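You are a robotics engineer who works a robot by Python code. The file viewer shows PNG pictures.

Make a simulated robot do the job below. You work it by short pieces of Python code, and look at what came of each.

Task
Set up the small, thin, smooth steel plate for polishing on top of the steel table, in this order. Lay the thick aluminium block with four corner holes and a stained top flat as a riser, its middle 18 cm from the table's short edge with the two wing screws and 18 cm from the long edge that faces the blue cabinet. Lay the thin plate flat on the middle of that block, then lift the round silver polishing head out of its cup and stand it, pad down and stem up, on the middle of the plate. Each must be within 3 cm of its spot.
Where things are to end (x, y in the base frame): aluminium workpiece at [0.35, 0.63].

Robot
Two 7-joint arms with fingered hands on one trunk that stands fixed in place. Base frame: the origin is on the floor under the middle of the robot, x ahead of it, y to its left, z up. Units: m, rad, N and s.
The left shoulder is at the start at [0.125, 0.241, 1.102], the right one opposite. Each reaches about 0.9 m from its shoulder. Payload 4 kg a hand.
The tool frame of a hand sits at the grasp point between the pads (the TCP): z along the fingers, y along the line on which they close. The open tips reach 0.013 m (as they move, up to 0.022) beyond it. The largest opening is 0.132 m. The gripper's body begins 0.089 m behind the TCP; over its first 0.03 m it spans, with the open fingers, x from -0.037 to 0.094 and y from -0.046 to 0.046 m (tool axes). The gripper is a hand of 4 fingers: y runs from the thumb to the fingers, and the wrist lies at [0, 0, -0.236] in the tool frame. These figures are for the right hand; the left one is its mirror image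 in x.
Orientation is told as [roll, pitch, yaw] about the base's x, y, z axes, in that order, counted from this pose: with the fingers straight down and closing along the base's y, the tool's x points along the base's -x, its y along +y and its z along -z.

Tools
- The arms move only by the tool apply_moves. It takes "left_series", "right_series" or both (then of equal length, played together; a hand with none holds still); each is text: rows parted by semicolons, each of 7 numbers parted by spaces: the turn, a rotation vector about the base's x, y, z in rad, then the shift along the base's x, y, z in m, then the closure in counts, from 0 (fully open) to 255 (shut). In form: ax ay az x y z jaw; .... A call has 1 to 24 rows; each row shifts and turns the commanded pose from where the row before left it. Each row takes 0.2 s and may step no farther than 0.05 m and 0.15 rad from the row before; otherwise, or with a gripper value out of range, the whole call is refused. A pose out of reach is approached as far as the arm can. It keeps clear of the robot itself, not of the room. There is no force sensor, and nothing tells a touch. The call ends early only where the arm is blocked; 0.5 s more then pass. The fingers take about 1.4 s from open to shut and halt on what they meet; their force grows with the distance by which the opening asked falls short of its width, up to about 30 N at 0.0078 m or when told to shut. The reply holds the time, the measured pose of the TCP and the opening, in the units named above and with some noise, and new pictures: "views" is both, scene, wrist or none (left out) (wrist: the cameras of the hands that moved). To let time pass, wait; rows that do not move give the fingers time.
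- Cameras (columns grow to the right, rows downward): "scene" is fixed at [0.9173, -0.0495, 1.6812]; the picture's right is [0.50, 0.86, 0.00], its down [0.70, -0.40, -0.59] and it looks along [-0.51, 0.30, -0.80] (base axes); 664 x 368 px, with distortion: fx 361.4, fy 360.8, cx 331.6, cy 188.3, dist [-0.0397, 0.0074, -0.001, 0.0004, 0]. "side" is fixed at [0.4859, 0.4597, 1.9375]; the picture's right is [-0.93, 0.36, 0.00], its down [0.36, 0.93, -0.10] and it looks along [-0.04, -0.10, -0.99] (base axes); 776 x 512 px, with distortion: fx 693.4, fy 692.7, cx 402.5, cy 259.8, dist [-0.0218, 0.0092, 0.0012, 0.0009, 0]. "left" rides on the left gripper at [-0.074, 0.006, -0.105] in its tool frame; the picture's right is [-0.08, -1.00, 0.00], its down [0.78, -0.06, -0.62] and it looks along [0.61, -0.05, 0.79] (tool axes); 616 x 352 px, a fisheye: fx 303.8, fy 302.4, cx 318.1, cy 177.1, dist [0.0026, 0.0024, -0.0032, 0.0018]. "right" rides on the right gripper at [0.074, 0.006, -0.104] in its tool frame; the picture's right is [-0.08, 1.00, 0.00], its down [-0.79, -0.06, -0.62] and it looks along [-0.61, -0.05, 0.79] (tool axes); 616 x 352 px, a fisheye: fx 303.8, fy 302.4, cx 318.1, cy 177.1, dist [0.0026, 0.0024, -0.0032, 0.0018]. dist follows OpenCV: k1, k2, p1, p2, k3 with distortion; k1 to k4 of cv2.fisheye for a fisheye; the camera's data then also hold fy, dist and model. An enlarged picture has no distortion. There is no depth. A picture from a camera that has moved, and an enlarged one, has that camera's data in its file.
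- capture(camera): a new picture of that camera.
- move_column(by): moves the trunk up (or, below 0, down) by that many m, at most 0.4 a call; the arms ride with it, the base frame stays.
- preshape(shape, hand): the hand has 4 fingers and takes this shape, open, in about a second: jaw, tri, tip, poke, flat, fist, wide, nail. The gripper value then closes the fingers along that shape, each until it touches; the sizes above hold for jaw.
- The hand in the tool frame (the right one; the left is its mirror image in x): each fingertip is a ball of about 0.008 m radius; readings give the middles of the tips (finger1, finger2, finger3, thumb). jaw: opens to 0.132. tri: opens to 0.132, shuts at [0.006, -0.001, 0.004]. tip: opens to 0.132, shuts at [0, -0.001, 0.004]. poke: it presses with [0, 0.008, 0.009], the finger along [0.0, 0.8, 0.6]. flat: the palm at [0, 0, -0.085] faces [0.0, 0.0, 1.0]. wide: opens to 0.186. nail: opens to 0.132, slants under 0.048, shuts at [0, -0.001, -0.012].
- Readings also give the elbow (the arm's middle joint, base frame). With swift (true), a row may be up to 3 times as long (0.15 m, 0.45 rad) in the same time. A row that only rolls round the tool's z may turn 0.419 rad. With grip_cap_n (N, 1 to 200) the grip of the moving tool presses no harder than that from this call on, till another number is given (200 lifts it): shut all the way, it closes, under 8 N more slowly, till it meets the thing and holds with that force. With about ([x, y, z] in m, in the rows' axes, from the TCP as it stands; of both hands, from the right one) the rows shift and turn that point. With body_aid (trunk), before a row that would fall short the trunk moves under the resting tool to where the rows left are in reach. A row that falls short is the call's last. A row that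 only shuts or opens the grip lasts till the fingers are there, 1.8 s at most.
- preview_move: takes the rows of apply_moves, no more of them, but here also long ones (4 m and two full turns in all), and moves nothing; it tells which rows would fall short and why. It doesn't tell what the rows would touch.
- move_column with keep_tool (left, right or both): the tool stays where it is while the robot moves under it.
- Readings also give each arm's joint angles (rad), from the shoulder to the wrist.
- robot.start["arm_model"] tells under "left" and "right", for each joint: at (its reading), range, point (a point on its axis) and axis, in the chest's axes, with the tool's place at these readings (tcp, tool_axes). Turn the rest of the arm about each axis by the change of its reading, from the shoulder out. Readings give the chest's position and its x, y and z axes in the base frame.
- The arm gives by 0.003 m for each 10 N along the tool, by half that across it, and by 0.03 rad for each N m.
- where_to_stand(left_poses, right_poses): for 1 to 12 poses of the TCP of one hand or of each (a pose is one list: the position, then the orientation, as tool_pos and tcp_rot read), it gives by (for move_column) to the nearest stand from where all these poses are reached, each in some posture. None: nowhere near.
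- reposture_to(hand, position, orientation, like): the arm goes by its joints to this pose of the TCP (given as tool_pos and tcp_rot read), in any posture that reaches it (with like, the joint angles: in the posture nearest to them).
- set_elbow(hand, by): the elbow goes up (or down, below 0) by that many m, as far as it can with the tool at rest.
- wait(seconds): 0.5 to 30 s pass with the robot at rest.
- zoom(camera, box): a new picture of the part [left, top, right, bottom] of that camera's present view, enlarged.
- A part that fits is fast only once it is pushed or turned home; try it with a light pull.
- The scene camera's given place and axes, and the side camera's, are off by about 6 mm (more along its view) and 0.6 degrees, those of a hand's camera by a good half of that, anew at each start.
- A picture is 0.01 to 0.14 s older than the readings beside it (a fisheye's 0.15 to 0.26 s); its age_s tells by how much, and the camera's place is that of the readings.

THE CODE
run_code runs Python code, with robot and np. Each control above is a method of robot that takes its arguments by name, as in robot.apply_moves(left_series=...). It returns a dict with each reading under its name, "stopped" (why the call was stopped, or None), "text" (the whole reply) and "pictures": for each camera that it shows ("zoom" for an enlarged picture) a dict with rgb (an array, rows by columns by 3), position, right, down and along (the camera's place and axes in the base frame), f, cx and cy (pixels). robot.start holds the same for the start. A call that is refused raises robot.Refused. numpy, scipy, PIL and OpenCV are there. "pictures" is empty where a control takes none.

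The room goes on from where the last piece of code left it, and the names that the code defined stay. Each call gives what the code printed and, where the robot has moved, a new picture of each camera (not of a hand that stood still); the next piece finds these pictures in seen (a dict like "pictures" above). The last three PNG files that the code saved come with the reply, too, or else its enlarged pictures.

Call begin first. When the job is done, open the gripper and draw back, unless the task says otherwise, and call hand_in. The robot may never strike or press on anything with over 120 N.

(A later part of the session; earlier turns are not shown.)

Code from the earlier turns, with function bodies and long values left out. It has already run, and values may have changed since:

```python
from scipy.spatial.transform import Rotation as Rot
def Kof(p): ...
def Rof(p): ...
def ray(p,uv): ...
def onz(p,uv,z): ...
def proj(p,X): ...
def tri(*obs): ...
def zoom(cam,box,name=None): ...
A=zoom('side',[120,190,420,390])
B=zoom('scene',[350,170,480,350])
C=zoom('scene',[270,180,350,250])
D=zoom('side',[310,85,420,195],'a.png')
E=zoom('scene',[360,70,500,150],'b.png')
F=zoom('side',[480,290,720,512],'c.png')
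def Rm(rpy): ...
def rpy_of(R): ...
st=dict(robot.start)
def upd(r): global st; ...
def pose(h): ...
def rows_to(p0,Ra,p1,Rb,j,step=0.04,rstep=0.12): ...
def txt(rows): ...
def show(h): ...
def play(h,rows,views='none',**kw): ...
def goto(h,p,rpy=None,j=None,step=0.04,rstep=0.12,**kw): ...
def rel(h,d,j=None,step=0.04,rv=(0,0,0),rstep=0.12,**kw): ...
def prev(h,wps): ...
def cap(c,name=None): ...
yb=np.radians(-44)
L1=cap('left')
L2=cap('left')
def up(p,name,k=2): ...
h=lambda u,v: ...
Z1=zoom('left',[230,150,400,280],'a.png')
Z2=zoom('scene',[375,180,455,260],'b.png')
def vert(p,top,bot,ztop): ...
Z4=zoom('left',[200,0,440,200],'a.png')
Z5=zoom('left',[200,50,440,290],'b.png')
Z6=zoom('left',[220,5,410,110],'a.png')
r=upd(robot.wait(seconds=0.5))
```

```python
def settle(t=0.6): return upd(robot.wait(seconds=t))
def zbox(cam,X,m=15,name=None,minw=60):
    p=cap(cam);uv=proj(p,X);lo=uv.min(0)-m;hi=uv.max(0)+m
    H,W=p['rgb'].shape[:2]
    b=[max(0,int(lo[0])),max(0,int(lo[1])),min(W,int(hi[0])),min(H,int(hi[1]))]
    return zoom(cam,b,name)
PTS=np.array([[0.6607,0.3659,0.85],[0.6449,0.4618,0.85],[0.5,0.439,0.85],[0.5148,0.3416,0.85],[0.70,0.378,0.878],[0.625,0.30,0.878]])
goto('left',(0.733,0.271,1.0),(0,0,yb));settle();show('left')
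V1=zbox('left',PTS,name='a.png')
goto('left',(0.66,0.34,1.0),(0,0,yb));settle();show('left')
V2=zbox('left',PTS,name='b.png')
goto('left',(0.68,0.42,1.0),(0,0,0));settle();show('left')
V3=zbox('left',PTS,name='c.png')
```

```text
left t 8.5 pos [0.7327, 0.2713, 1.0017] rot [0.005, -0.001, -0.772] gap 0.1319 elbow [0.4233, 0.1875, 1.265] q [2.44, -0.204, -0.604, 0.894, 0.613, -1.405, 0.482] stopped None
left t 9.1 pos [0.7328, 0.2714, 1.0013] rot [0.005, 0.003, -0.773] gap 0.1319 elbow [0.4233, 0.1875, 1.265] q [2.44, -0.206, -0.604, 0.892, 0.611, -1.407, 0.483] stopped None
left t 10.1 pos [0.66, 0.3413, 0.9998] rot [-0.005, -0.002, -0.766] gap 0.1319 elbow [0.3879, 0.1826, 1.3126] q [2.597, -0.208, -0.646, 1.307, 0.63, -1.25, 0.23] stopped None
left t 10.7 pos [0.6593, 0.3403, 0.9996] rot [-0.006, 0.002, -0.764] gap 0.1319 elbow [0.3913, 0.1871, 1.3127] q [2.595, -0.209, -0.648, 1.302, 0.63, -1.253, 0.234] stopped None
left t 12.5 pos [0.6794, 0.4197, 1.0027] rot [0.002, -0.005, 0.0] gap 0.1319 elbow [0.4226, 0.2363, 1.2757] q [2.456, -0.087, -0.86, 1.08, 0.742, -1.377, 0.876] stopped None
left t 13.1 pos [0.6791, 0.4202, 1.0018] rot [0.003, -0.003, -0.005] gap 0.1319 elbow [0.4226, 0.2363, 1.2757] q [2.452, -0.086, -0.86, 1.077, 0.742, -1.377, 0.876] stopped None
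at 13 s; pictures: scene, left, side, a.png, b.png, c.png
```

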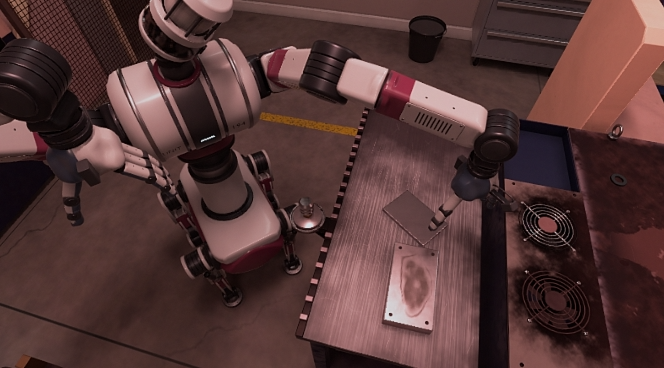

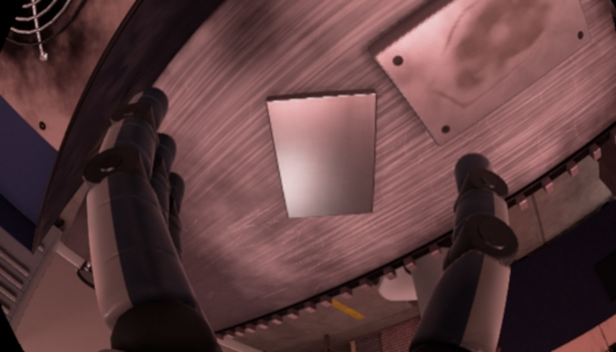

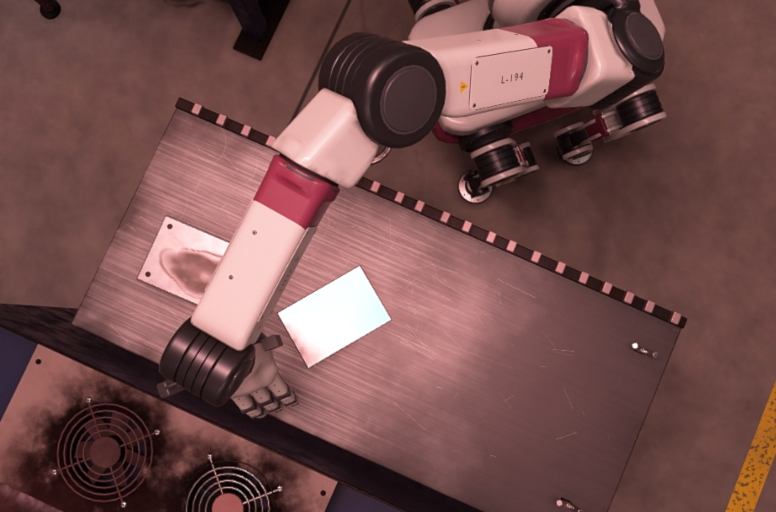

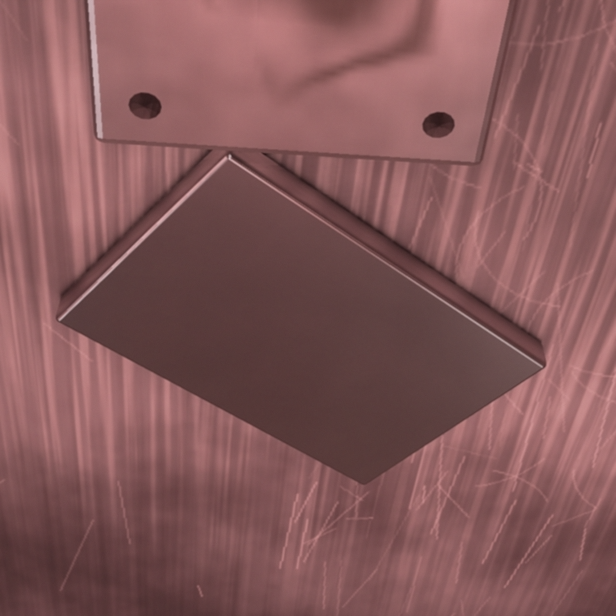

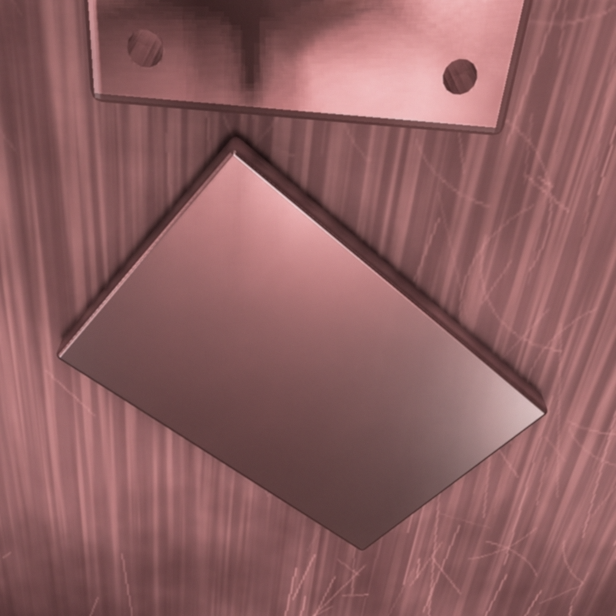

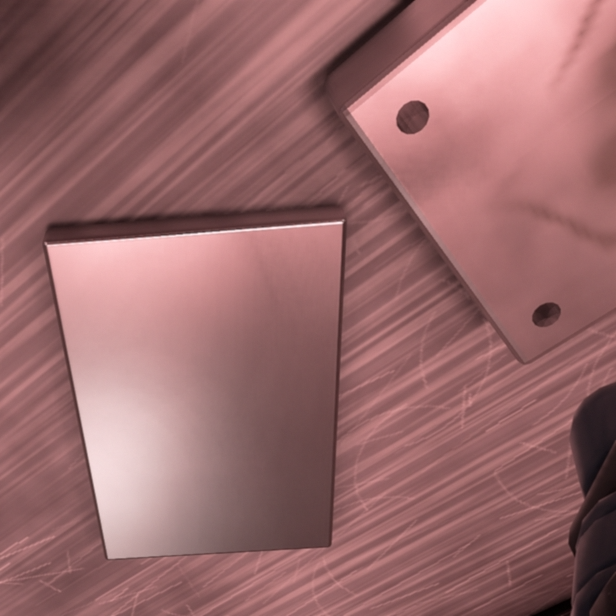

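```python
from scipy.optimize import least_squares
obs={
'h1':[('A',(132,94)),('B',(280.5,294.5)),('Z5',(419.5,31)),('Z6',(462,321.5))],
'h2':[('A',(76,216)),('B',(355,312)),('Z6',(143,292))],
'h3':[('A',(335,327)),('B',(366.5,171.5)),('Z5',(173,410)),('V1',(145,105.5)),('V2',(145,48)),('V3',(412.5,117))],
'h4':[('A',(390,203)),('B',(300,157.5)),('Z5',(349,420.5)),('V1',(438,124.5)),('V2',(460,76.5)),('V3',(546,314.5))],
'p1':[('A',(408,316)),('B',(347,152)),('V1',(230,156)),('V2',(235,152)),('V3',(344,221))],
'p2':[('A',(487,456)),('B',(397,110)),('Z5',(119,517)),('V1',(58,319)),('V2',(58,355)),('V3',(45,243))],
'p3':[('A',(699,333)),('B',(315,41)),('V1',(365,485)),('V2',(362,550)),('V3',(106,559))],
'p4':[('A',(619,193)),('B',(264,79)),('Z5',(420,544)),('V1',(545,366)),('V2',(547,412)),('V3',(331,546))],
'stem':[('D',(371,170)),('C',(311,111))],
}
cams=dict(A=A,B=B,C=C,D=D,Z5=Z5,Z6=Z6,V1=V1,V2=V2,V3=V3)
grp=dict(A='side',D='side',B='scene',C='scene',Z5='w0',Z6='w0',V1='w1',V2='w2',V3='w3')
def corr(p,x):
    q=dict(p);R=Rof(p);q['position']=np.array(p['position'])+R@x[:3];R2=R@Rot.from_rotvec(x[3:]).as_matrix()
    q['right'],q['down'],q['along']=R2.T;return q
def bundle(obs,cams,grp):
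    gs=sorted(set(grp.values()))+['mount'];names=list(obs)
    X0=np.array([tri(*[(cams[c],uv) for c,uv in obs[n]])[0] for n in names])
    def unpack(v): return dict(zip(gs,v[:6*len(gs)].reshape(-1,6))),dict(zip(names,v[6*len(gs):].reshape(-1,3)))
    def f(v):
        g,X=unpack(v);r=[]
        cc={c:corr(cams[c],g[grp[c]]+(g['mount'] if grp[c][0]=='w' else 0)) for c in cams}
        for n in names:
            for c,uv in obs[n]: r+=list((proj(cc[c],X[n])[0]-uv)/1.0)
        for k in gs:
            sg={'side':[.004,.004,.008]+[.007]*3,'scene':[.004,.004,.008]+[.007]*3,'mount':[.002,.002,.003]+[.004]*3}.get(k,[.001]*3+[.003]*3)
            r+=list(g[k]/sg)
        return np.array(r)
    o=least_squares(f,np.r_[np.zeros(6*len(gs)),X0.ravel()],x_scale=0.003)
    g,X=unpack(o.x);cov=np.linalg.inv(o.jac.T@o.jac);sd=np.sqrt(np.diag(cov))[6*len(gs):].reshape(-1,3)
    print('cost',o.cost,len(o.fun))
    for k in g:print(k,g[k])
    for n,e in zip(names,sd):print(n,X[n],e)
    return g,X
G,X=bundle(obs,cams,grp)
cA=corr(A,G['side']);cB=corr(B,G['scene'])
cw=lambda p,k=None:corr(p,G['mount']+(G[k] if k else 0))
zb=np.mean([X[k][2] for k in('h1','h2','h3','h4')]);zp=np.mean([X[k][2] for k in('p1','p2','p3','p4')])
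print(zb,zp)
print('block c',np.mean([X[k] for k in('h1','h2','h3','h4')],0),'plate c',np.mean([X[k] for k in('p1','p2','p3','p4')],0))
print(vert(cw(V1,'w1'),(545,366),(542,342),zp))
print(vert(cw(V3,'w3'),(342,112),(326,84),zb-0.002))
print(vert(cB,(367,327),(364,336),zb-0.002),vert(cB,(263,304),(264,314),zb-0.002))
bc=[onz(cw(Z6,'w0'),(82,227),zb-.002),onz(cw(Z6,'w0'),(529,266),zb-.002),onz(cw(V2,'w2'),(501,133),zb-.002),onz(cw(V2,'w2'),(93,99),zb-.002)]
print(bc,[np.linalg.norm(bc[i]-bc[i-1]) for i in range(4)],np.mean(bc,0))
d=X['h1']+X['h2']-X['h3']-X['h4'];print(np.degrees(np.arctan2(d[1],d[0])))
d=X['p1']+X['p2']-X['p3']-X['p4'];print(np.degrees(np.arctan2(d[1],d[0])),np.linalg.norm(d)/2,np.linalg.norm(X['p1']-X['p2']))
```

```text
cost 7.695991054760268 128
scene [-0.0018 -0.0005 -0.0046  0.0046 -0.0017  0.0075]
side [-0.0003  0.0012  0.0059 -0.0039 -0.001   0.0051]
w0 [-0.0003  0.0001  0.0005  0.0006  0.0009 -0.0016]
w1 [ 0.0004 -0.0001 -0.0005  0.0007  0.0009 -0.0007]
w2 [ 0.0002  0.0001 -0.0002 -0.0016 -0.0001 -0.0002]
w3 [-0.0002 -0.0004  0.0001  0.0007 -0.0003  0.0003]
mount [ 0.0002 -0.0005 -0.0013  0.0008  0.0023 -0.0039]
h1 [0.7653 0.1835 0.8778] [0.0017 0.0016 0.0032]
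h2 [0.8211 0.2412 0.8777] [0.0018 0.0016 0.0032]
h3 [0.699  0.3594 0.8784] [0.0016 0.0015 0.003 ]
h4 [0.6432 0.302  0.8779] [0.0016 0.0015 0.003 ]
p1 [0.6598 0.3667 0.8556] [0.0016 0.0016 0.0031]
p2 [0.645  0.4631 0.8556] [0.0017 0.0018 0.0033]
p3 [0.4989 0.4403 0.8552] [0.0019 0.0018 0.0034]
p4 [0.5145 0.3434 0.8552] [0.0018 0.0016 0.0033]
stem [0.4342 0.1523 0.9322] [0.0019 0.0018 0.0033]
0.8779604035169695 0.8553861451763841
block c [0.7321 0.2715 0.878 ] plate c [0.5795 0.4034 0.8554]
(array([0.5149, 0.3435, 0.8554]), array([0.5145, 0.3428, 0.8439]))
(array([0.6981, 0.3781, 0.876 ]), array([0.698 , 0.3783, 0.8453]))
(array([0.8395, 0.243 , 0.876 ]), array([0.8426, 0.2438, 0.8492])) (array([0.7636, 0.1617, 0.876 ]), array([0.7674, 0.1644, 0.8457]))
[array([0.8404, 0.2425, 0.876 ]), array([0.7652, 0.1636, 0.876 ]), array([0.6231, 0.3016, 0.876 ]), array([0.6985, 0.3799, 0.876 ])] [np.float64(0.19748759065483007), np.float64(0.10896554317985252), np.float64(0.1980813587163865), np.float64(0.10866592841346663)] [0.7318 0.2719 0.876 ]
-44.10060368954699
8.988810886081534 0.14747531303248199 0.09748177850472274
at 13 s; pictures: none, as the robot has not moved
```

```python
yb=np.radians(-44.1)
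goto('left',(0.732,0.2717,0.96),(0,0,yb))
for j in (25,45,65,85,0):
    rel('left',(0,0,0),j=j); print(j,st['left_finger_gap'],st['left_fingertips'])
settle()
```

```text
left t 14.8 pos [0.7342, 0.272, 0.9578] rot [0.003, 0.004, -0.771] gap 0.1319 elbow [0.4308, 0.1836, 1.2459] q [2.382, -0.223, -0.625, 0.942, 0.658, -1.33, 0.456] stopped None
left t 15.9 pos [0.7337, 0.2722, 0.9581] rot [0.001, 0.001, -0.767] gap 0.119 elbow [0.4333, 0.1807, 1.246] q [2.384, -0.225, -0.625, 0.948, 0.66, -1.326, 0.456] stopped None
25 0.119 [[-0.0228, 0.0679, 0.0055], [-0.0002, 0.0669, 0.0054], [0.0237, 0.0671, 0.0057], [0.0001, -0.0679, 0.0049]]
left t 17.2 pos [0.7331, 0.272, 0.9575] rot [0.001, 0.001, -0.767] gap 0.1029 elbow [0.4333, 0.1807, 1.246] q [2.386, -0.225, -0.623, 0.948, 0.661, -1.326, 0.456] stopped None
45 0.1029 [[-0.0237, 0.0618, 0.0053], [0.0005, 0.0614, 0.0051], [0.0227, 0.0614, 0.0055], [0.0, -0.0613, 0.0042]]
left t 18.5 pos [0.7331, 0.272, 0.9575] rot [0.001, 0.001, -0.767] gap 0.096 elbow [0.4333, 0.1807, 1.246] q [2.386, -0.225, -0.623, 0.948, 0.661, -1.326, 0.456] stopped None
65 0.096 [[-0.0224, 0.0572, 0.0046], [-0.0001, 0.0572, 0.005], [0.0218, 0.0574, 0.0051], [0.0006, -0.0581, 0.0039]]
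left t 19.6 pos [0.7331, 0.272, 0.9575] rot [0.001, 0.001, -0.767] gap 0.082 elbow [0.4333, 0.1807, 1.246] q [2.386, -0.225, -0.623, 0.948, 0.661, -1.326, 0.456] stopped None
85 0.082 [[-0.0227, 0.0496, 0.0053], [0.0001, 0.0486, 0.0052], [0.023, 0.0486, 0.0051], [0.0001, -0.0479, 0.0037]]
left t 20.6 pos [0.7331, 0.272, 0.9575] rot [0.001, 0.001, -0.767] gap 0.1314 elbow [0.4333, 0.1807, 1.246] q [2.386, -0.225, -0.623, 0.948, 0.661, -1.326, 0.456] stopped None
0 0.1314 [[-0.0229, 0.0741, 0.0053], [-0.0004, 0.074, 0.0051], [0.0232, 0.0745, 0.0043], [0.0006, -0.0745, 0.0039]]
at 21 s; pictures: scene, left, side
```

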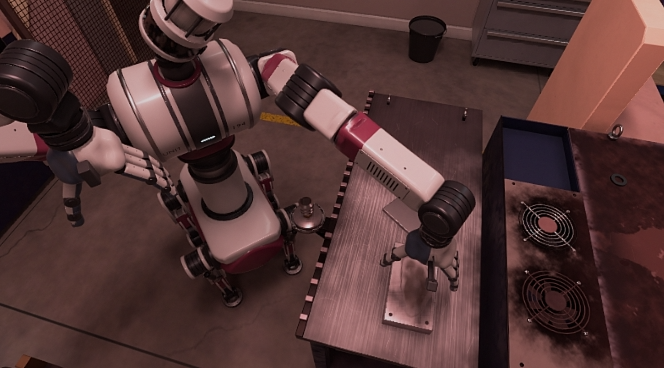

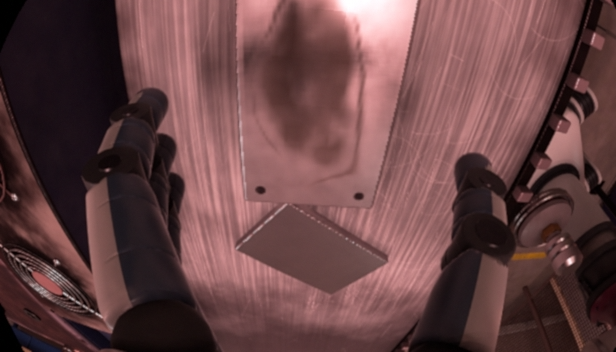

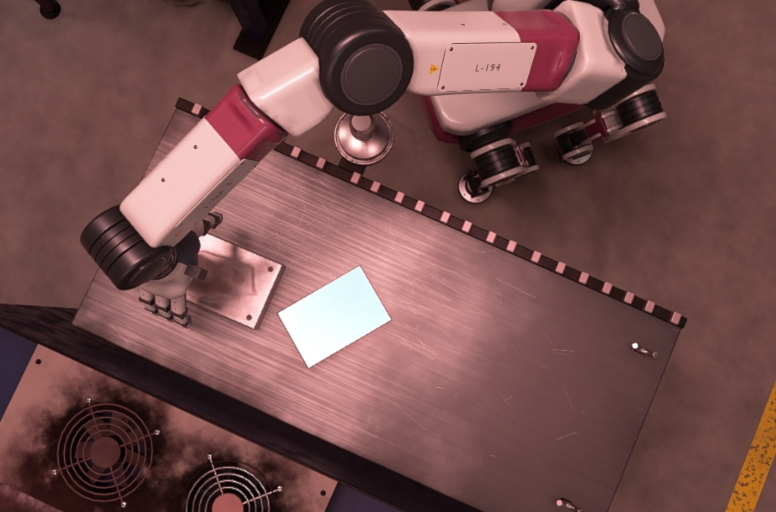

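```python
goto('left',(0.732,0.2717,0.90),(0,0,yb),step=0.025)
goto('left',(0.732,0.2717,0.864),(0,0,yb),step=0.012);settle();show('left');print(st['left_fingertips'])
z=zoom('scene',[360,210,480,350],'a.png')
```

```text
left t 22.4 pos [0.733, 0.2719, 0.9013] rot [0.001, 0.001, -0.767] gap 0.1313 elbow [0.4376, 0.1788, 1.2269] q [2.32, -0.229, -0.592, 1.0, 0.672, -1.21, 0.438] stopped None
left t 23.6 pos [0.7319, 0.271, 0.8638] rot [0.001, 0.001, -0.767] gap 0.1313 elbow [0.4482, 0.1779, 1.2093] q [2.264, -0.236, -0.595, 1.012, 0.703, -1.148, 0.424] stopped None
left t 24.2 pos [0.7318, 0.2709, 0.8637] rot [0.001, 0.001, -0.767] gap 0.1313 elbow [0.4482, 0.1779, 1.2093] q [2.264, -0.236, -0.595, 1.012, 0.703, -1.148, 0.424] stopped None
[[-0.0229, 0.0741, 0.0053], [-0.0004, 0.074, 0.0051], [0.0232, 0.0745, 0.0043], [0.0001, -0.0759, 0.004]]
at 24 s; pictures: scene, left, side, a.png
```

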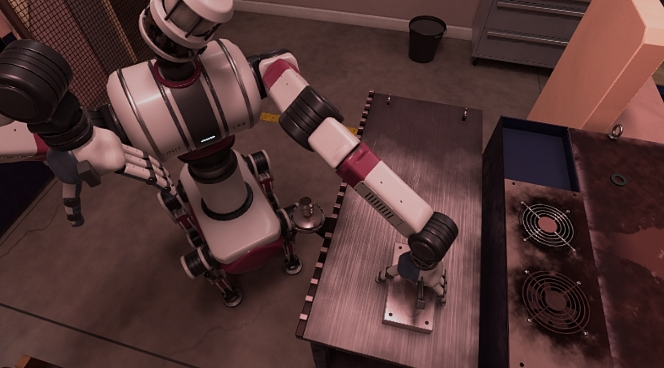

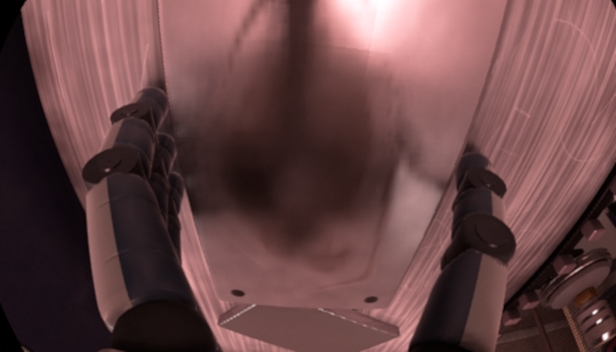

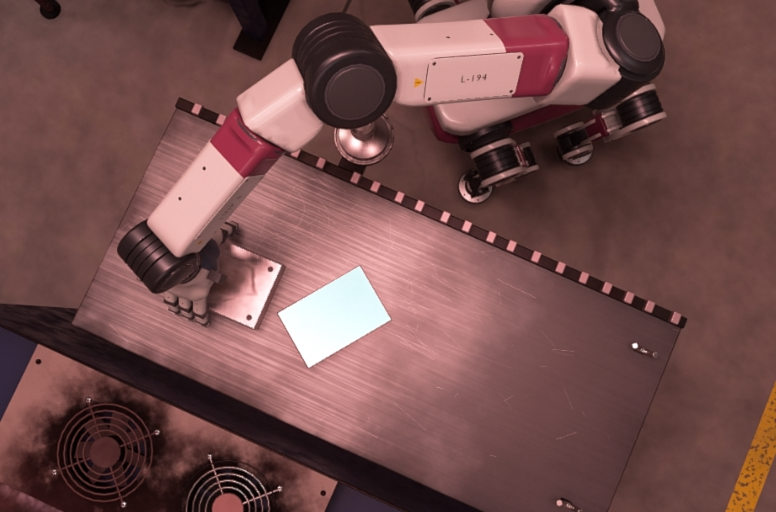

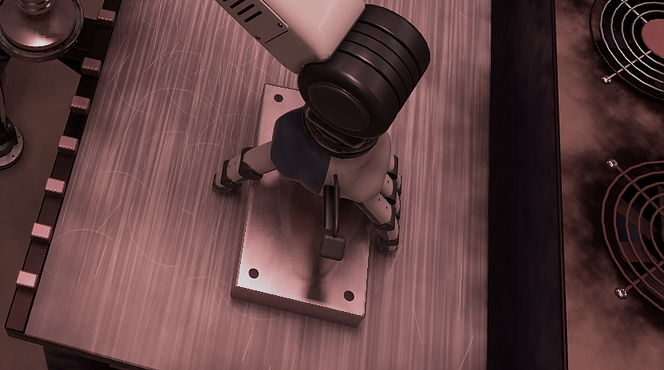

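```python
rel('left',(0,0,0),j=255);settle();print(st['left_finger_gap'],st['left_fingertips'])
W0=cap('left')
rel('left',(0,0,0.024),step=0.006);settle();show('left');print(st['left_fingertips'])
z=zoom('scene',[360,210,480,350],'a.png')
```

```text
left t 25.9 pos [0.7319, 0.271, 0.8638] rot [0.003, 0.001, -0.767] gap 0.1086 elbow [0.4482, 0.1779, 1.2093] q [2.264, -0.236, -0.595, 1.014, 0.703, -1.147, 0.424] stopped None
0.1068 [[-0.0233, 0.0627, 0.0058], [0.0002, 0.0624, 0.0058], [0.023, 0.061, 0.0061], [0.0003, -0.0598, 0.0042]]
left t 28.2 pos [0.732, 0.2714, 0.8866] rot [-0.007, -0.001, -0.769] gap 0.1068 elbow [0.443, 0.1782, 1.219] q [2.306, -0.232, -0.593, 1.012, 0.689, -1.19, 0.428] stopped None
left t 28.8 pos [0.7319, 0.2713, 0.8869] rot [-0.007, 0.001, -0.769] gap 0.1068 elbow [0.443, 0.1782, 1.219] q [2.306, -0.232, -0.593, 1.012, 0.689, -1.192, 0.428] stopped None
[[-0.0233, 0.0627, 0.0058], [0.0002, 0.0624, 0.0058], [0.023, 0.061, 0.0061], [0.0003, -0.0598, 0.0042]]
at 29 s; pictures: scene, left, side, a.png
```

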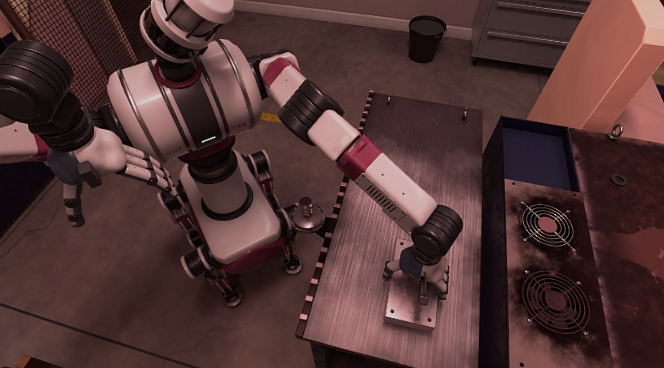

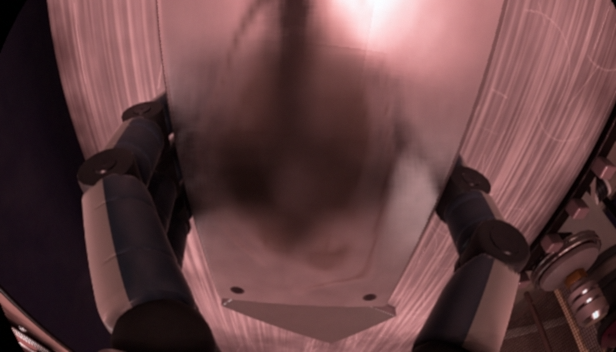

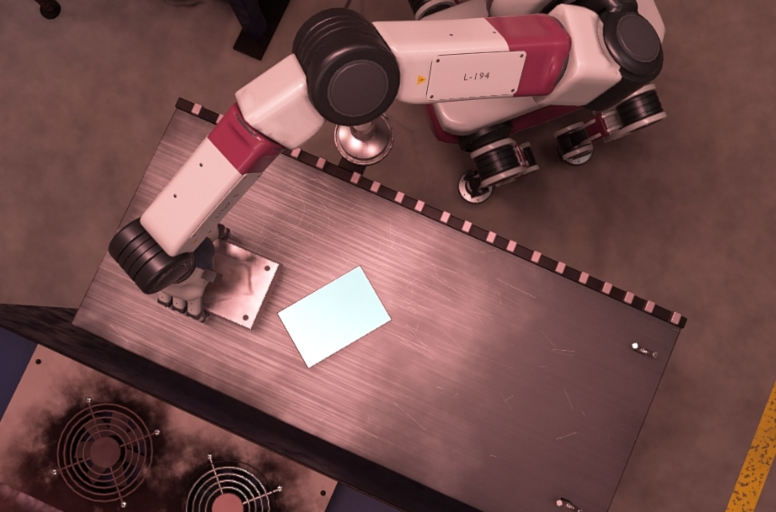

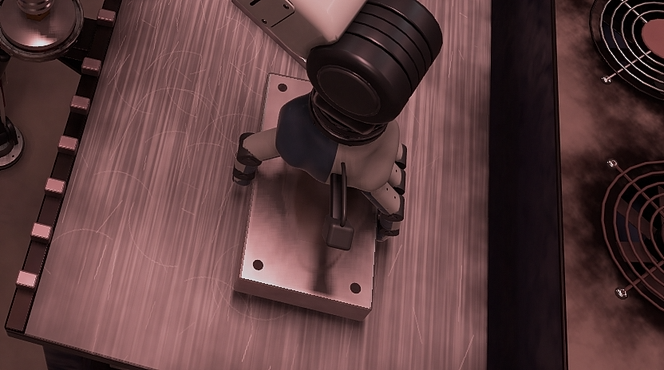

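```python
zt=0.845
cF=corr(F,G['side']);cE=corr(E,G['scene'])
sh=[onz(cF,(574,88),zt),onz(cF,(405,512),zt),onz(cE,(572,186),zt),onz(cE,(80,109),zt)]
lg=[onz(cE,(572,186),zt),onz(cE,(568,370),zt),onz(cF,(0,459),zt),onz(cF,(122,512),zt),onz(cB,(464,200),zt),onz(cB,(462,370),zt)]
print(np.array(sh),np.array(lg))
def fitl(P):
    P=np.array(P)[:,:2];c=P.mean(0);n=np.linalg.svd(P-c)[2][1]
    if (np.array([0.5,0.45])-c)@n<0:n=-n
    print(n,(P-c)@n);return n,n@c
n1,d1=fitl(sh);n2,d2=fitl(lg)
T=np.linalg.solve([n1,n2],[d1+.18,d2+.18]);print('target',T)
rel('left',(0,0,0.04),step=0.01)
goto('left',(0.54,0.45,0.927),(0,0,yb),step=0.016)
W1=cap('left','a.png')
```

```text
[[0.0821 0.6159 0.845 ]
 [0.2973 0.8314 0.845 ]
 [0.3523 0.8844 0.845 ]
 [0.0862 0.6163 0.845 ]] [[0.3523 0.8844 0.845 ]
 [0.4894 0.7455 0.845 ]
 [0.5344 0.7031 0.845 ]
 [0.4717 0.7639 0.845 ]
 [0.7805 0.4542 0.845 ]
 [0.9223 0.3127 0.845 ]]
[ 0.7084 -0.7059] [-0.0012 -0.0009  0.0007  0.0014]
[-0.7081 -0.7061] [-0.0002  0.0008 -0.0011  0.0003  0.0003 -0.0001]
target [0.3517 0.6298]
left t 30.1 pos [0.7333, 0.2708, 0.9256] rot [-0.007, 0.001, -0.769] gap 0.1068 elbow [0.4338, 0.1823, 1.2379] q [2.358, -0.225, -0.599, 0.984, 0.663, -1.265, 0.445] stopped None
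left t 34.5 pos [0.5373, 0.4498, 0.9272] rot [-0.002, -0.001, -0.769] gap 0.1069 elbow [0.371, 0.2411, 1.3436] q [2.714, -0.059, -0.71, 1.775, 0.639, -0.906, -0.169] stopped None
at 35 s; pictures: scene, left, side, a.png
```

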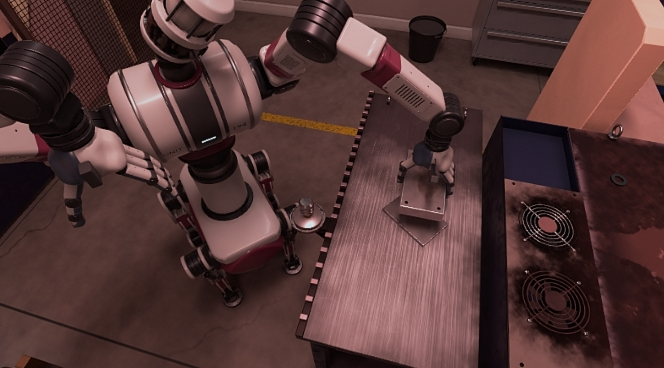

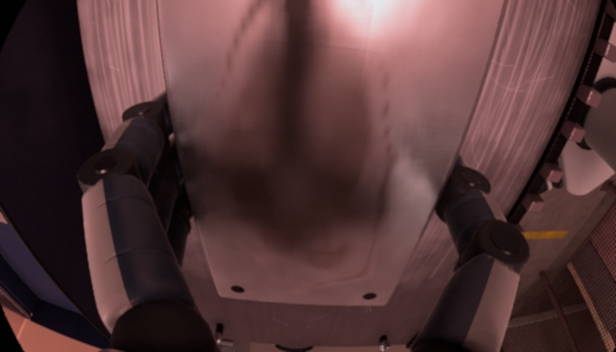

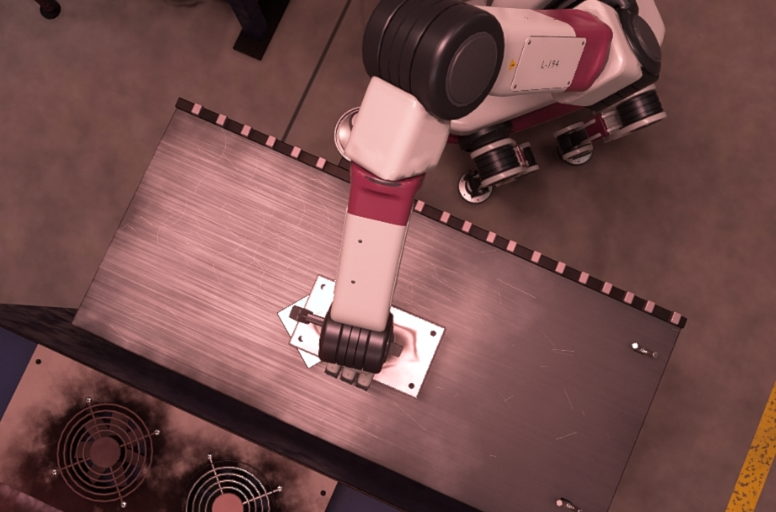

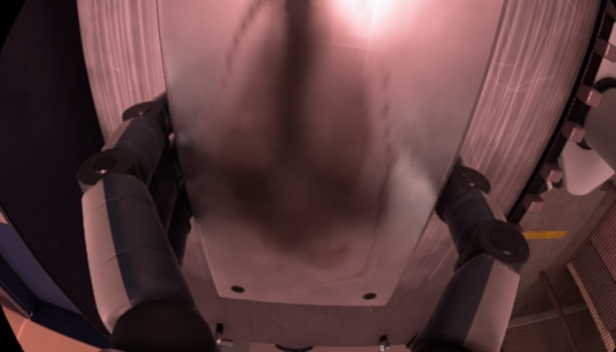

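```python
yt=np.radians(-44.9)
goto('left',(0.351,0.629,0.927),(0,0,yt),step=0.016)
goto('left',(0.351,0.629,0.874),(0,0,yt),step=0.008);settle();show('left')
z=zoom('side',[400,290,680,512],'a.png')
z=zoom('scene',[360,80,500,200],'b.png')
```

```text
left t 38.5 pos [0.3511, 0.6288, 0.9289] rot [0.006, -0.003, -0.785] gap 0.1068 elbow [0.3338, 0.3615, 1.347] q [2.754, 0.283, -1.171, 1.834, 0.7, -0.894, -0.82] stopped None
left t 40.4 pos [0.3518, 0.6291, 0.8758] rot [0.003, -0.005, -0.784] gap 0.1068 elbow [0.346, 0.3885, 1.3193] q [2.695, 0.363, -1.093, 1.85, 0.763, -0.777, -0.866] stopped None
left t 41.0 pos [0.3518, 0.6291, 0.8755] rot [0.001, -0.005, -0.784] gap 0.1068 elbow [0.3483, 0.3894, 1.3192] q [2.693, 0.361, -1.091, 1.85, 0.761, -0.778, -0.864] stopped None
at 41 s; pictures: scene, left, side, a.png, b.png
```

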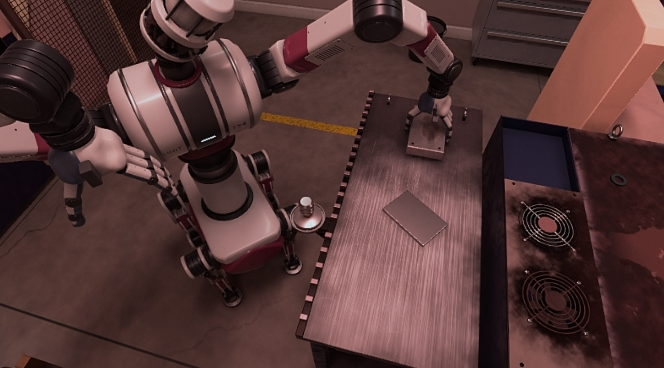

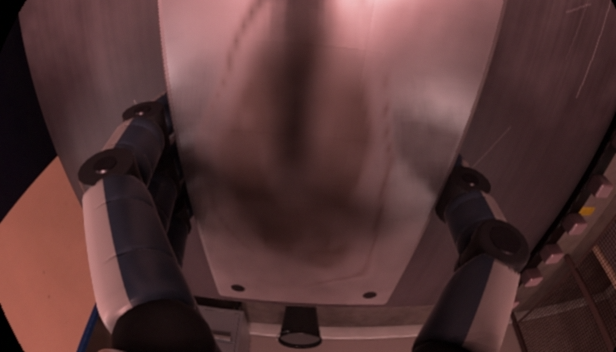

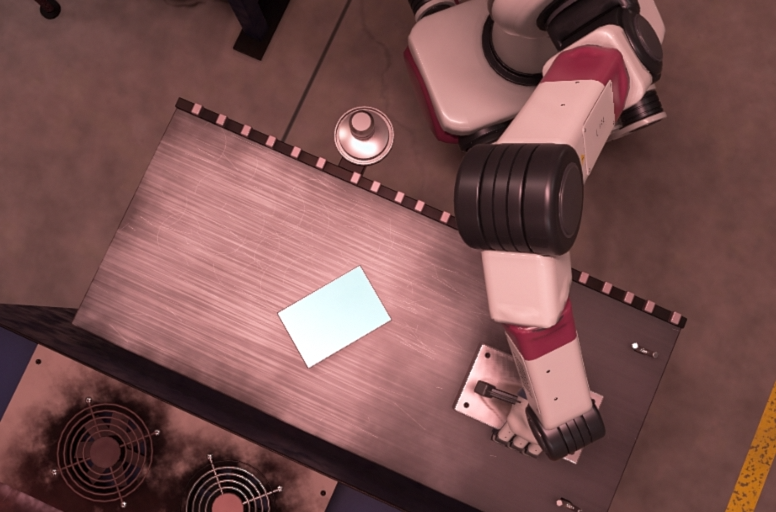

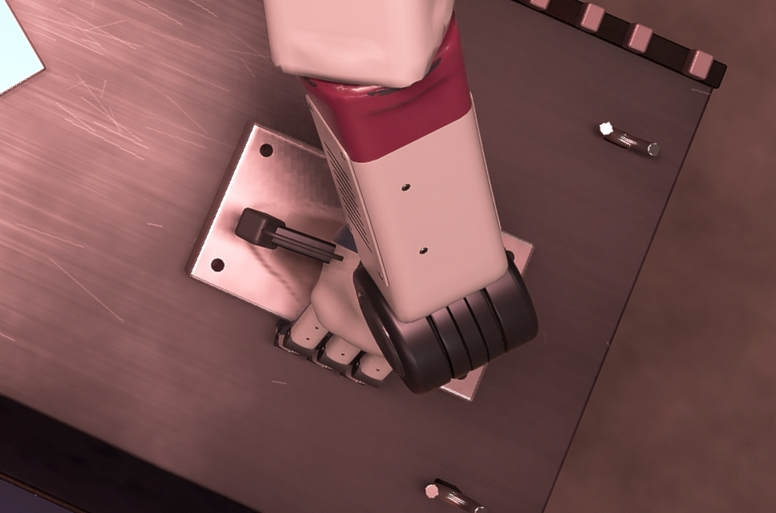

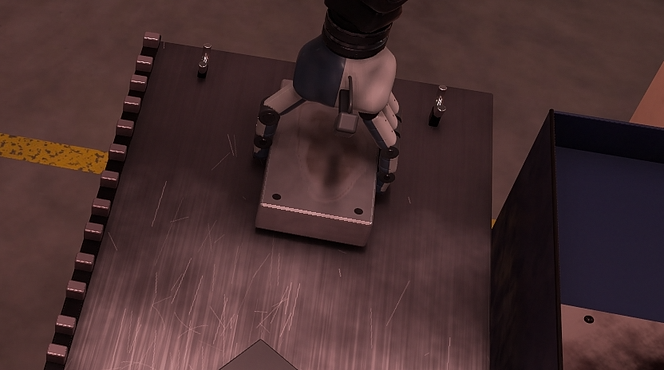

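```python
for dz in (-0.005,-0.004,-0.003,-0.002):
    rel('left',(0,0,dz),step=0.002)
settle();show('left');print(st['left_fingertips'])
z=zoom('scene',[390,100,470,170],'b.png')
```

```text
left t 41.9 pos [0.3502, 0.628, 0.8692] rot [-0.002, 0.004, -0.782] gap 0.1068 elbow [0.3495, 0.3876, 1.3195] q [2.684, 0.365, -1.084, 1.85, 0.763, -0.768, -0.862] stopped None
left t 42.6 pos [0.3511, 0.628, 0.8664] rot [-0.001, 0.004, -0.782] gap 0.1068 elbow [0.3448, 0.3897, 1.3168] q [2.679, 0.372, -1.077, 1.85, 0.766, -0.759, -0.864] stopped None
left t 43.3 pos [0.3512, 0.6276, 0.8657] rot [0.005, 0.006, -0.783] gap 0.1068 elbow [0.3448, 0.3897, 1.3168] q [2.681, 0.374, -1.073, 1.854, 0.768, -0.749, -0.866] stopped None
left t 43.7 pos [0.3511, 0.6274, 0.8655] rot [0.005, 0.009, -0.783] gap 0.1065 elbow [0.3448, 0.3897, 1.3168] q [2.681, 0.374, -1.072, 1.854, 0.77, -0.747, -0.866] stopped None
left t 44.3 pos [0.351, 0.6274, 0.8655] rot [0.005, 0.009, -0.783] gap 0.1065 elbow [0.3448, 0.3897, 1.3168] q [2.681, 0.374, -1.073, 1.854, 0.768, -0.747, -0.866] stopped None
[[-0.0233, 0.0627, 0.0058], [0.0002, 0.0624, 0.0058], [0.023, 0.061, 0.0061], [0.0003, -0.0598, 0.0042]]
at 44 s; pictures: scene, left, side, b.png
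```

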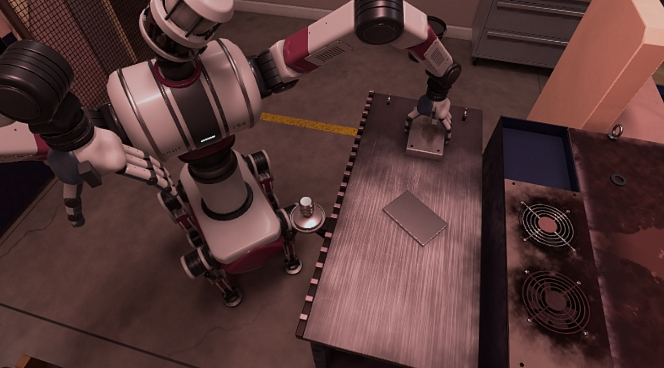

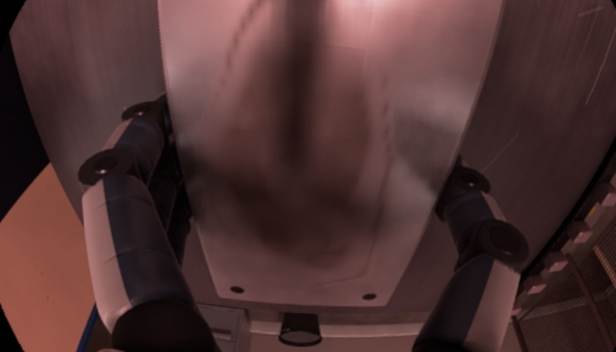

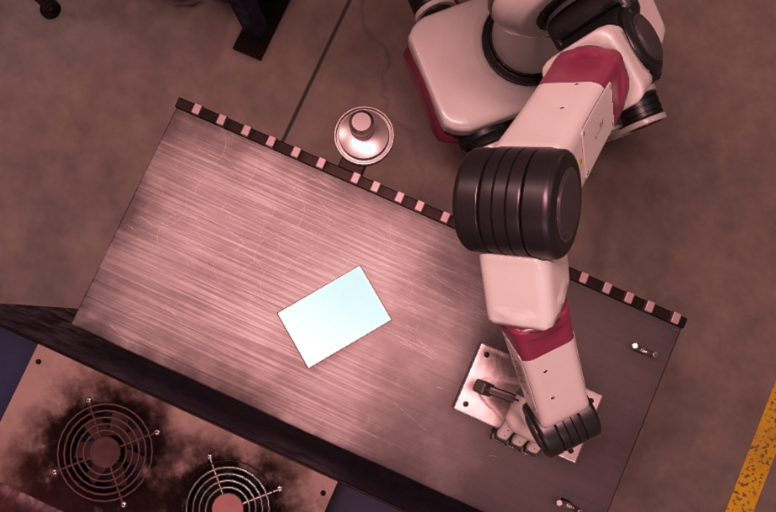

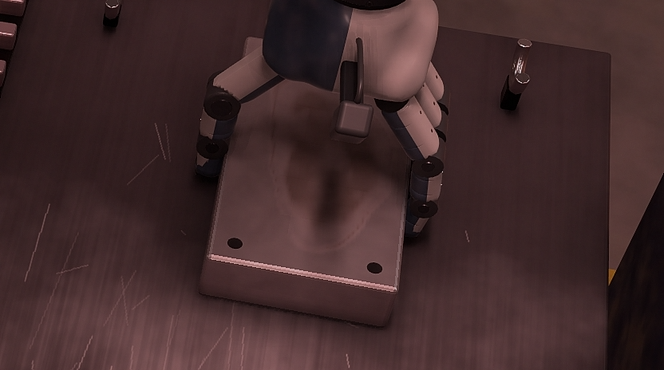

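```python
rel('left',(0,0,0),j=0);settle();show('left')
rel('left',(0,0,0.10),step=0.02)
yp=np.radians(9.0)
goto('left',(0.5795,0.4034,0.96),(0,0,yp),step=0.03);settle();show('left')
BS=zoom('side',[430,310,650,490],'a.png')
PW=zoom('left',[190,0,450,200],'b.png')
```

```text
left t 46.2 pos [0.3505, 0.6273, 0.86] rot [0.001, 0.006, -0.785] gap 0.132 elbow [0.3518, 0.392, 1.3146] q [2.672, 0.384, -1.063, 1.848, 0.768, -0.744, -0.864] stopped None
left t 46.8 pos [0.3505, 0.6271, 0.8603] rot [0.001, 0.006, -0.785] gap 0.132 elbow [0.3498, 0.3945, 1.3126] q [2.674, 0.384, -1.065, 1.848, 0.77, -0.744, -0.866] stopped None
left t 48.2 pos [0.3521, 0.6287, 0.9601] rot [0.003, 0.006, -0.785] gap 0.132 elbow [0.3454, 0.3463, 1.347] q [2.737, 0.225, -1.243, 1.805, 0.717, -1.007, -0.829] stopped None
left t 51.8 pos [0.5787, 0.4032, 0.9618] rot [-0.004, -0.005, 0.156] gap 0.132 elbow [0.3977, 0.1625, 1.2972] q [2.546, -0.3, -0.916, 1.662, 0.913, -1.185, 0.721] stopped None
left t 52.4 pos [0.5785, 0.4033, 0.962] rot [-0.004, -0.005, 0.156] gap 0.132 elbow [0.3977, 0.1625, 1.2972] q [2.546, -0.3, -0.916, 1.662, 0.913, -1.185, 0.721] stopped None
at 52 s; pictures: scene, left, side, a.png, b.png
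```

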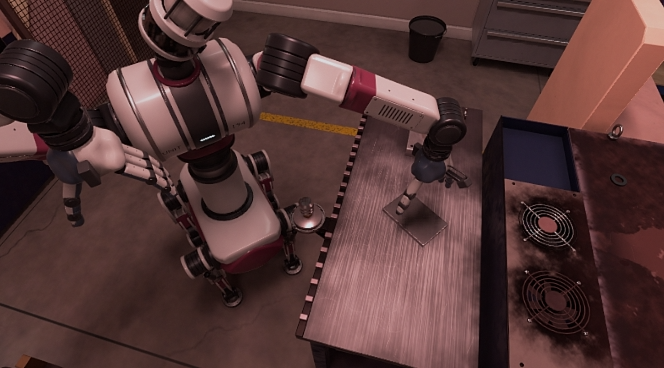

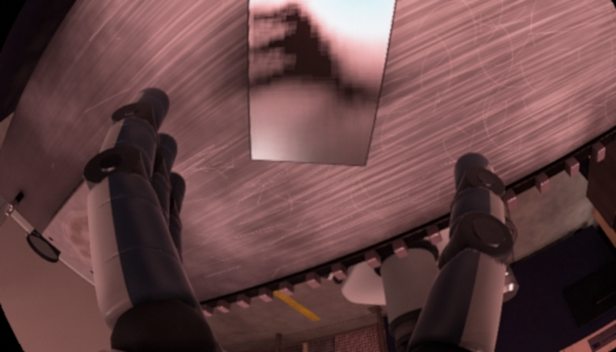

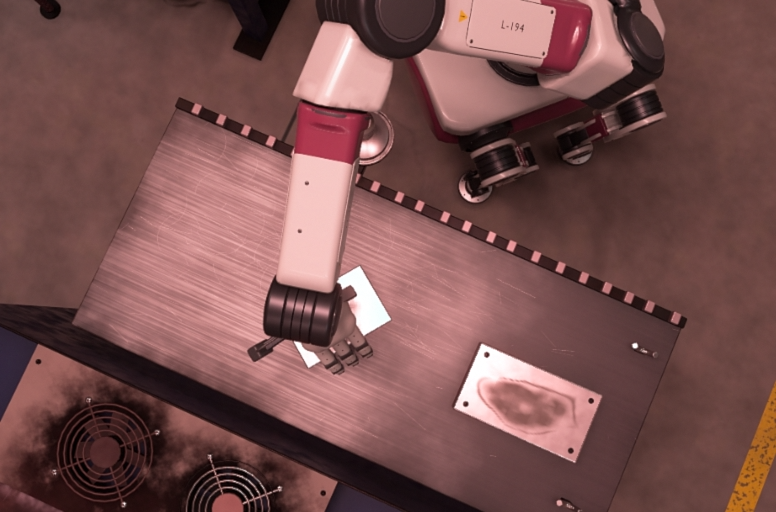

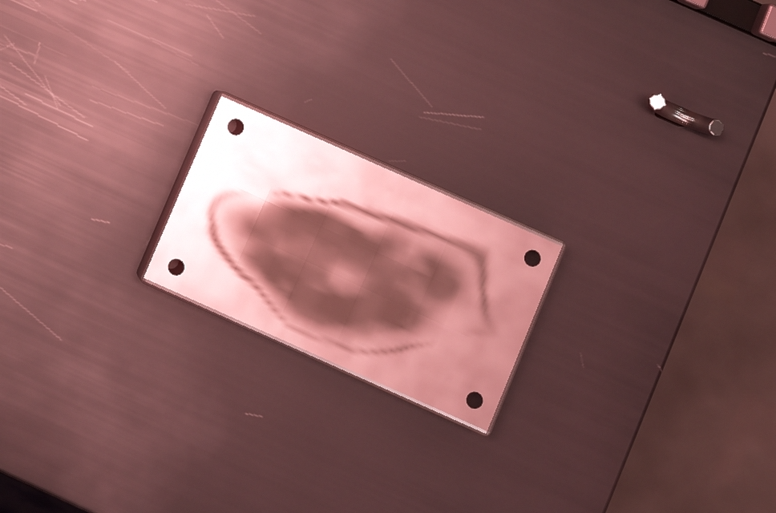

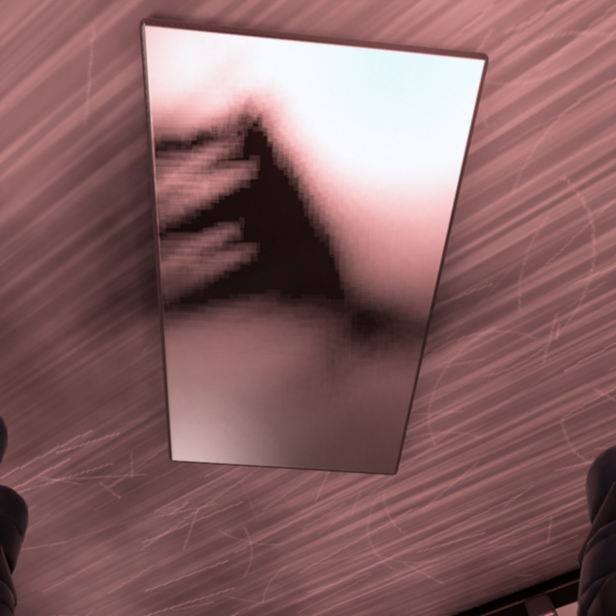

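```python
c=corr(BS,G['side']);H=np.array([onz(c,uv,zb) for uv in[(235.5,126.5),(176,267),(474.5,400),(532,258)]]);BC=H.mean(0);print('block',BC)
d=H[0]+H[1]-H[2]-H[3];yB=np.arctan2(d[1],d[0]);print(np.degrees(yB))
P=np.array([onz(cw(PW),uv,zp) for uv in[(141,21),(488,56),(398,474),(170,461)]]);print(P,P.mean(0))
rel('left',(0,0,0),j=18)
goto('left',(0.5795,0.4034,0.89),(0,0,yp),step=0.02)
goto('left',(0.5795,0.4034,0.865),(0,0,yp),step=0.008);settle();show('left');print(st['left_fingertips'])
for i in range(5):
    rel('left',(0,0,-0.002));print(st['left_fingertips'])
z=zoom('scene',[375,180,455,260],'a.png')
```

```text
block [0.3518 0.6298 0.878 ]
-45.00616226028068
[[0.6448 0.464  0.8554]
 [0.6605 0.3664 0.8554]
 [0.5139 0.3423 0.8554]
 [0.4973 0.4408 0.8554]] [0.5791 0.4034 0.8554]
left t 54.5 pos [0.5796, 0.4014, 0.9608] rot [-0.002, -0.005, 0.156] gap 0.1225 elbow [0.3977, 0.1625, 1.2972] q [2.545, -0.3, -0.915, 1.658, 0.915, -1.183, 0.723] stopped None
left t 55.9 pos [0.5779, 0.4046, 0.8888] rot [-0.004, -0.005, 0.156] gap 0.1225 elbow [0.4132, 0.187, 1.2871] q [2.498, -0.223, -0.775, 1.696, 0.918, -0.984, 0.714] stopped None
left t 57.0 pos [0.5778, 0.403, 0.8667] rot [-0.002, 0.001, 0.157] gap 0.1225 elbow [0.4219, 0.1836, 1.2705] q [2.438, -0.225, -0.77, 1.695, 0.965, -0.955, 0.695] stopped None
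left t 57.6 pos [0.5781, 0.403, 0.8663] rot [-0.002, 0.001, 0.157] gap 0.1225 elbow [0.4219, 0.1836, 1.2705] q [2.44, -0.227, -0.77, 1.695, 0.965, -0.953, 0.695] stopped None
[[-0.0231, 0.0696, 0.0067], [0.0003, 0.0693, 0.006], [0.0225, 0.0689, 0.0062], [0.0, -0.0713, 0.0042]]
left t 58.1 pos [0.5787, 0.4036, 0.8637] rot [-0.002, 0.001, 0.157] gap 0.1225 elbow [0.4212, 0.1836, 1.2692] q [2.435, -0.222, -0.768, 1.691, 0.967, -0.951, 0.695] stopped None
[[-0.0231, 0.0696, 0.0067], [0.0003, 0.0693, 0.006], [0.0225, 0.0689, 0.0062], [0.0, -0.0713, 0.0042]]
left t 58.6 pos [0.5788, 0.4035, 0.8607] rot [-0.002, 0.001, 0.157] gap 0.1225 elbow [0.4212, 0.186, 1.2687] q [2.433, -0.222, -0.766, 1.691, 0.969, -0.946, 0.693] stopped None
[[-0.0231, 0.0696, 0.0067], [0.0003, 0.0693, 0.006], [0.0225, 0.0689, 0.0062], [0.0, -0.0713, 0.0042]]
left t 59.1 pos [0.5804, 0.4027, 0.8588] rot [-0.002, 0.001, 0.157] gap 0.1225 elbow [0.4187, 0.1869, 1.2662] q [2.429, -0.22, -0.763, 1.689, 0.97, -0.944, 0.695] stopped None
[[-0.0231, 0.0696, 0.0067], [0.0003, 0.0693, 0.006], [0.0225, 0.0689, 0.0062], [0.0, -0.0713, 0.0042]]
left t 59.6 pos [0.5802, 0.403, 0.8574] rot [0.0, 0.001, 0.157] gap 0.1225 elbow [0.4186, 0.1905, 1.2666] q [2.426, -0.218, -0.763, 1.686, 0.97, -0.941, 0.695] stopped None
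[[-0.0231, 0.0696, 0.0067], [0.0003, 0.0693, 0.006], [0.0225, 0.0689, 0.0062], [0.0, -0.0713, 0.0042]]
left t 60.3 pos [0.5807, 0.4032, 0.8568] rot [-0.002, 0.001, 0.157] gap 0.1216 elbow [0.4223, 0.19, 1.2647] q [2.424, -0.216, -0.761, 1.686, 0.972, -0.939, 0.693] stopped None
[[-0.0226, 0.0691, 0.005], [-0.0006, 0.0692, 0.0047], [0.0225, 0.0696, 0.005], [0.0, -0.0713, 0.0042]]
at 60 s; pictures: scene, left, side, a.png
```

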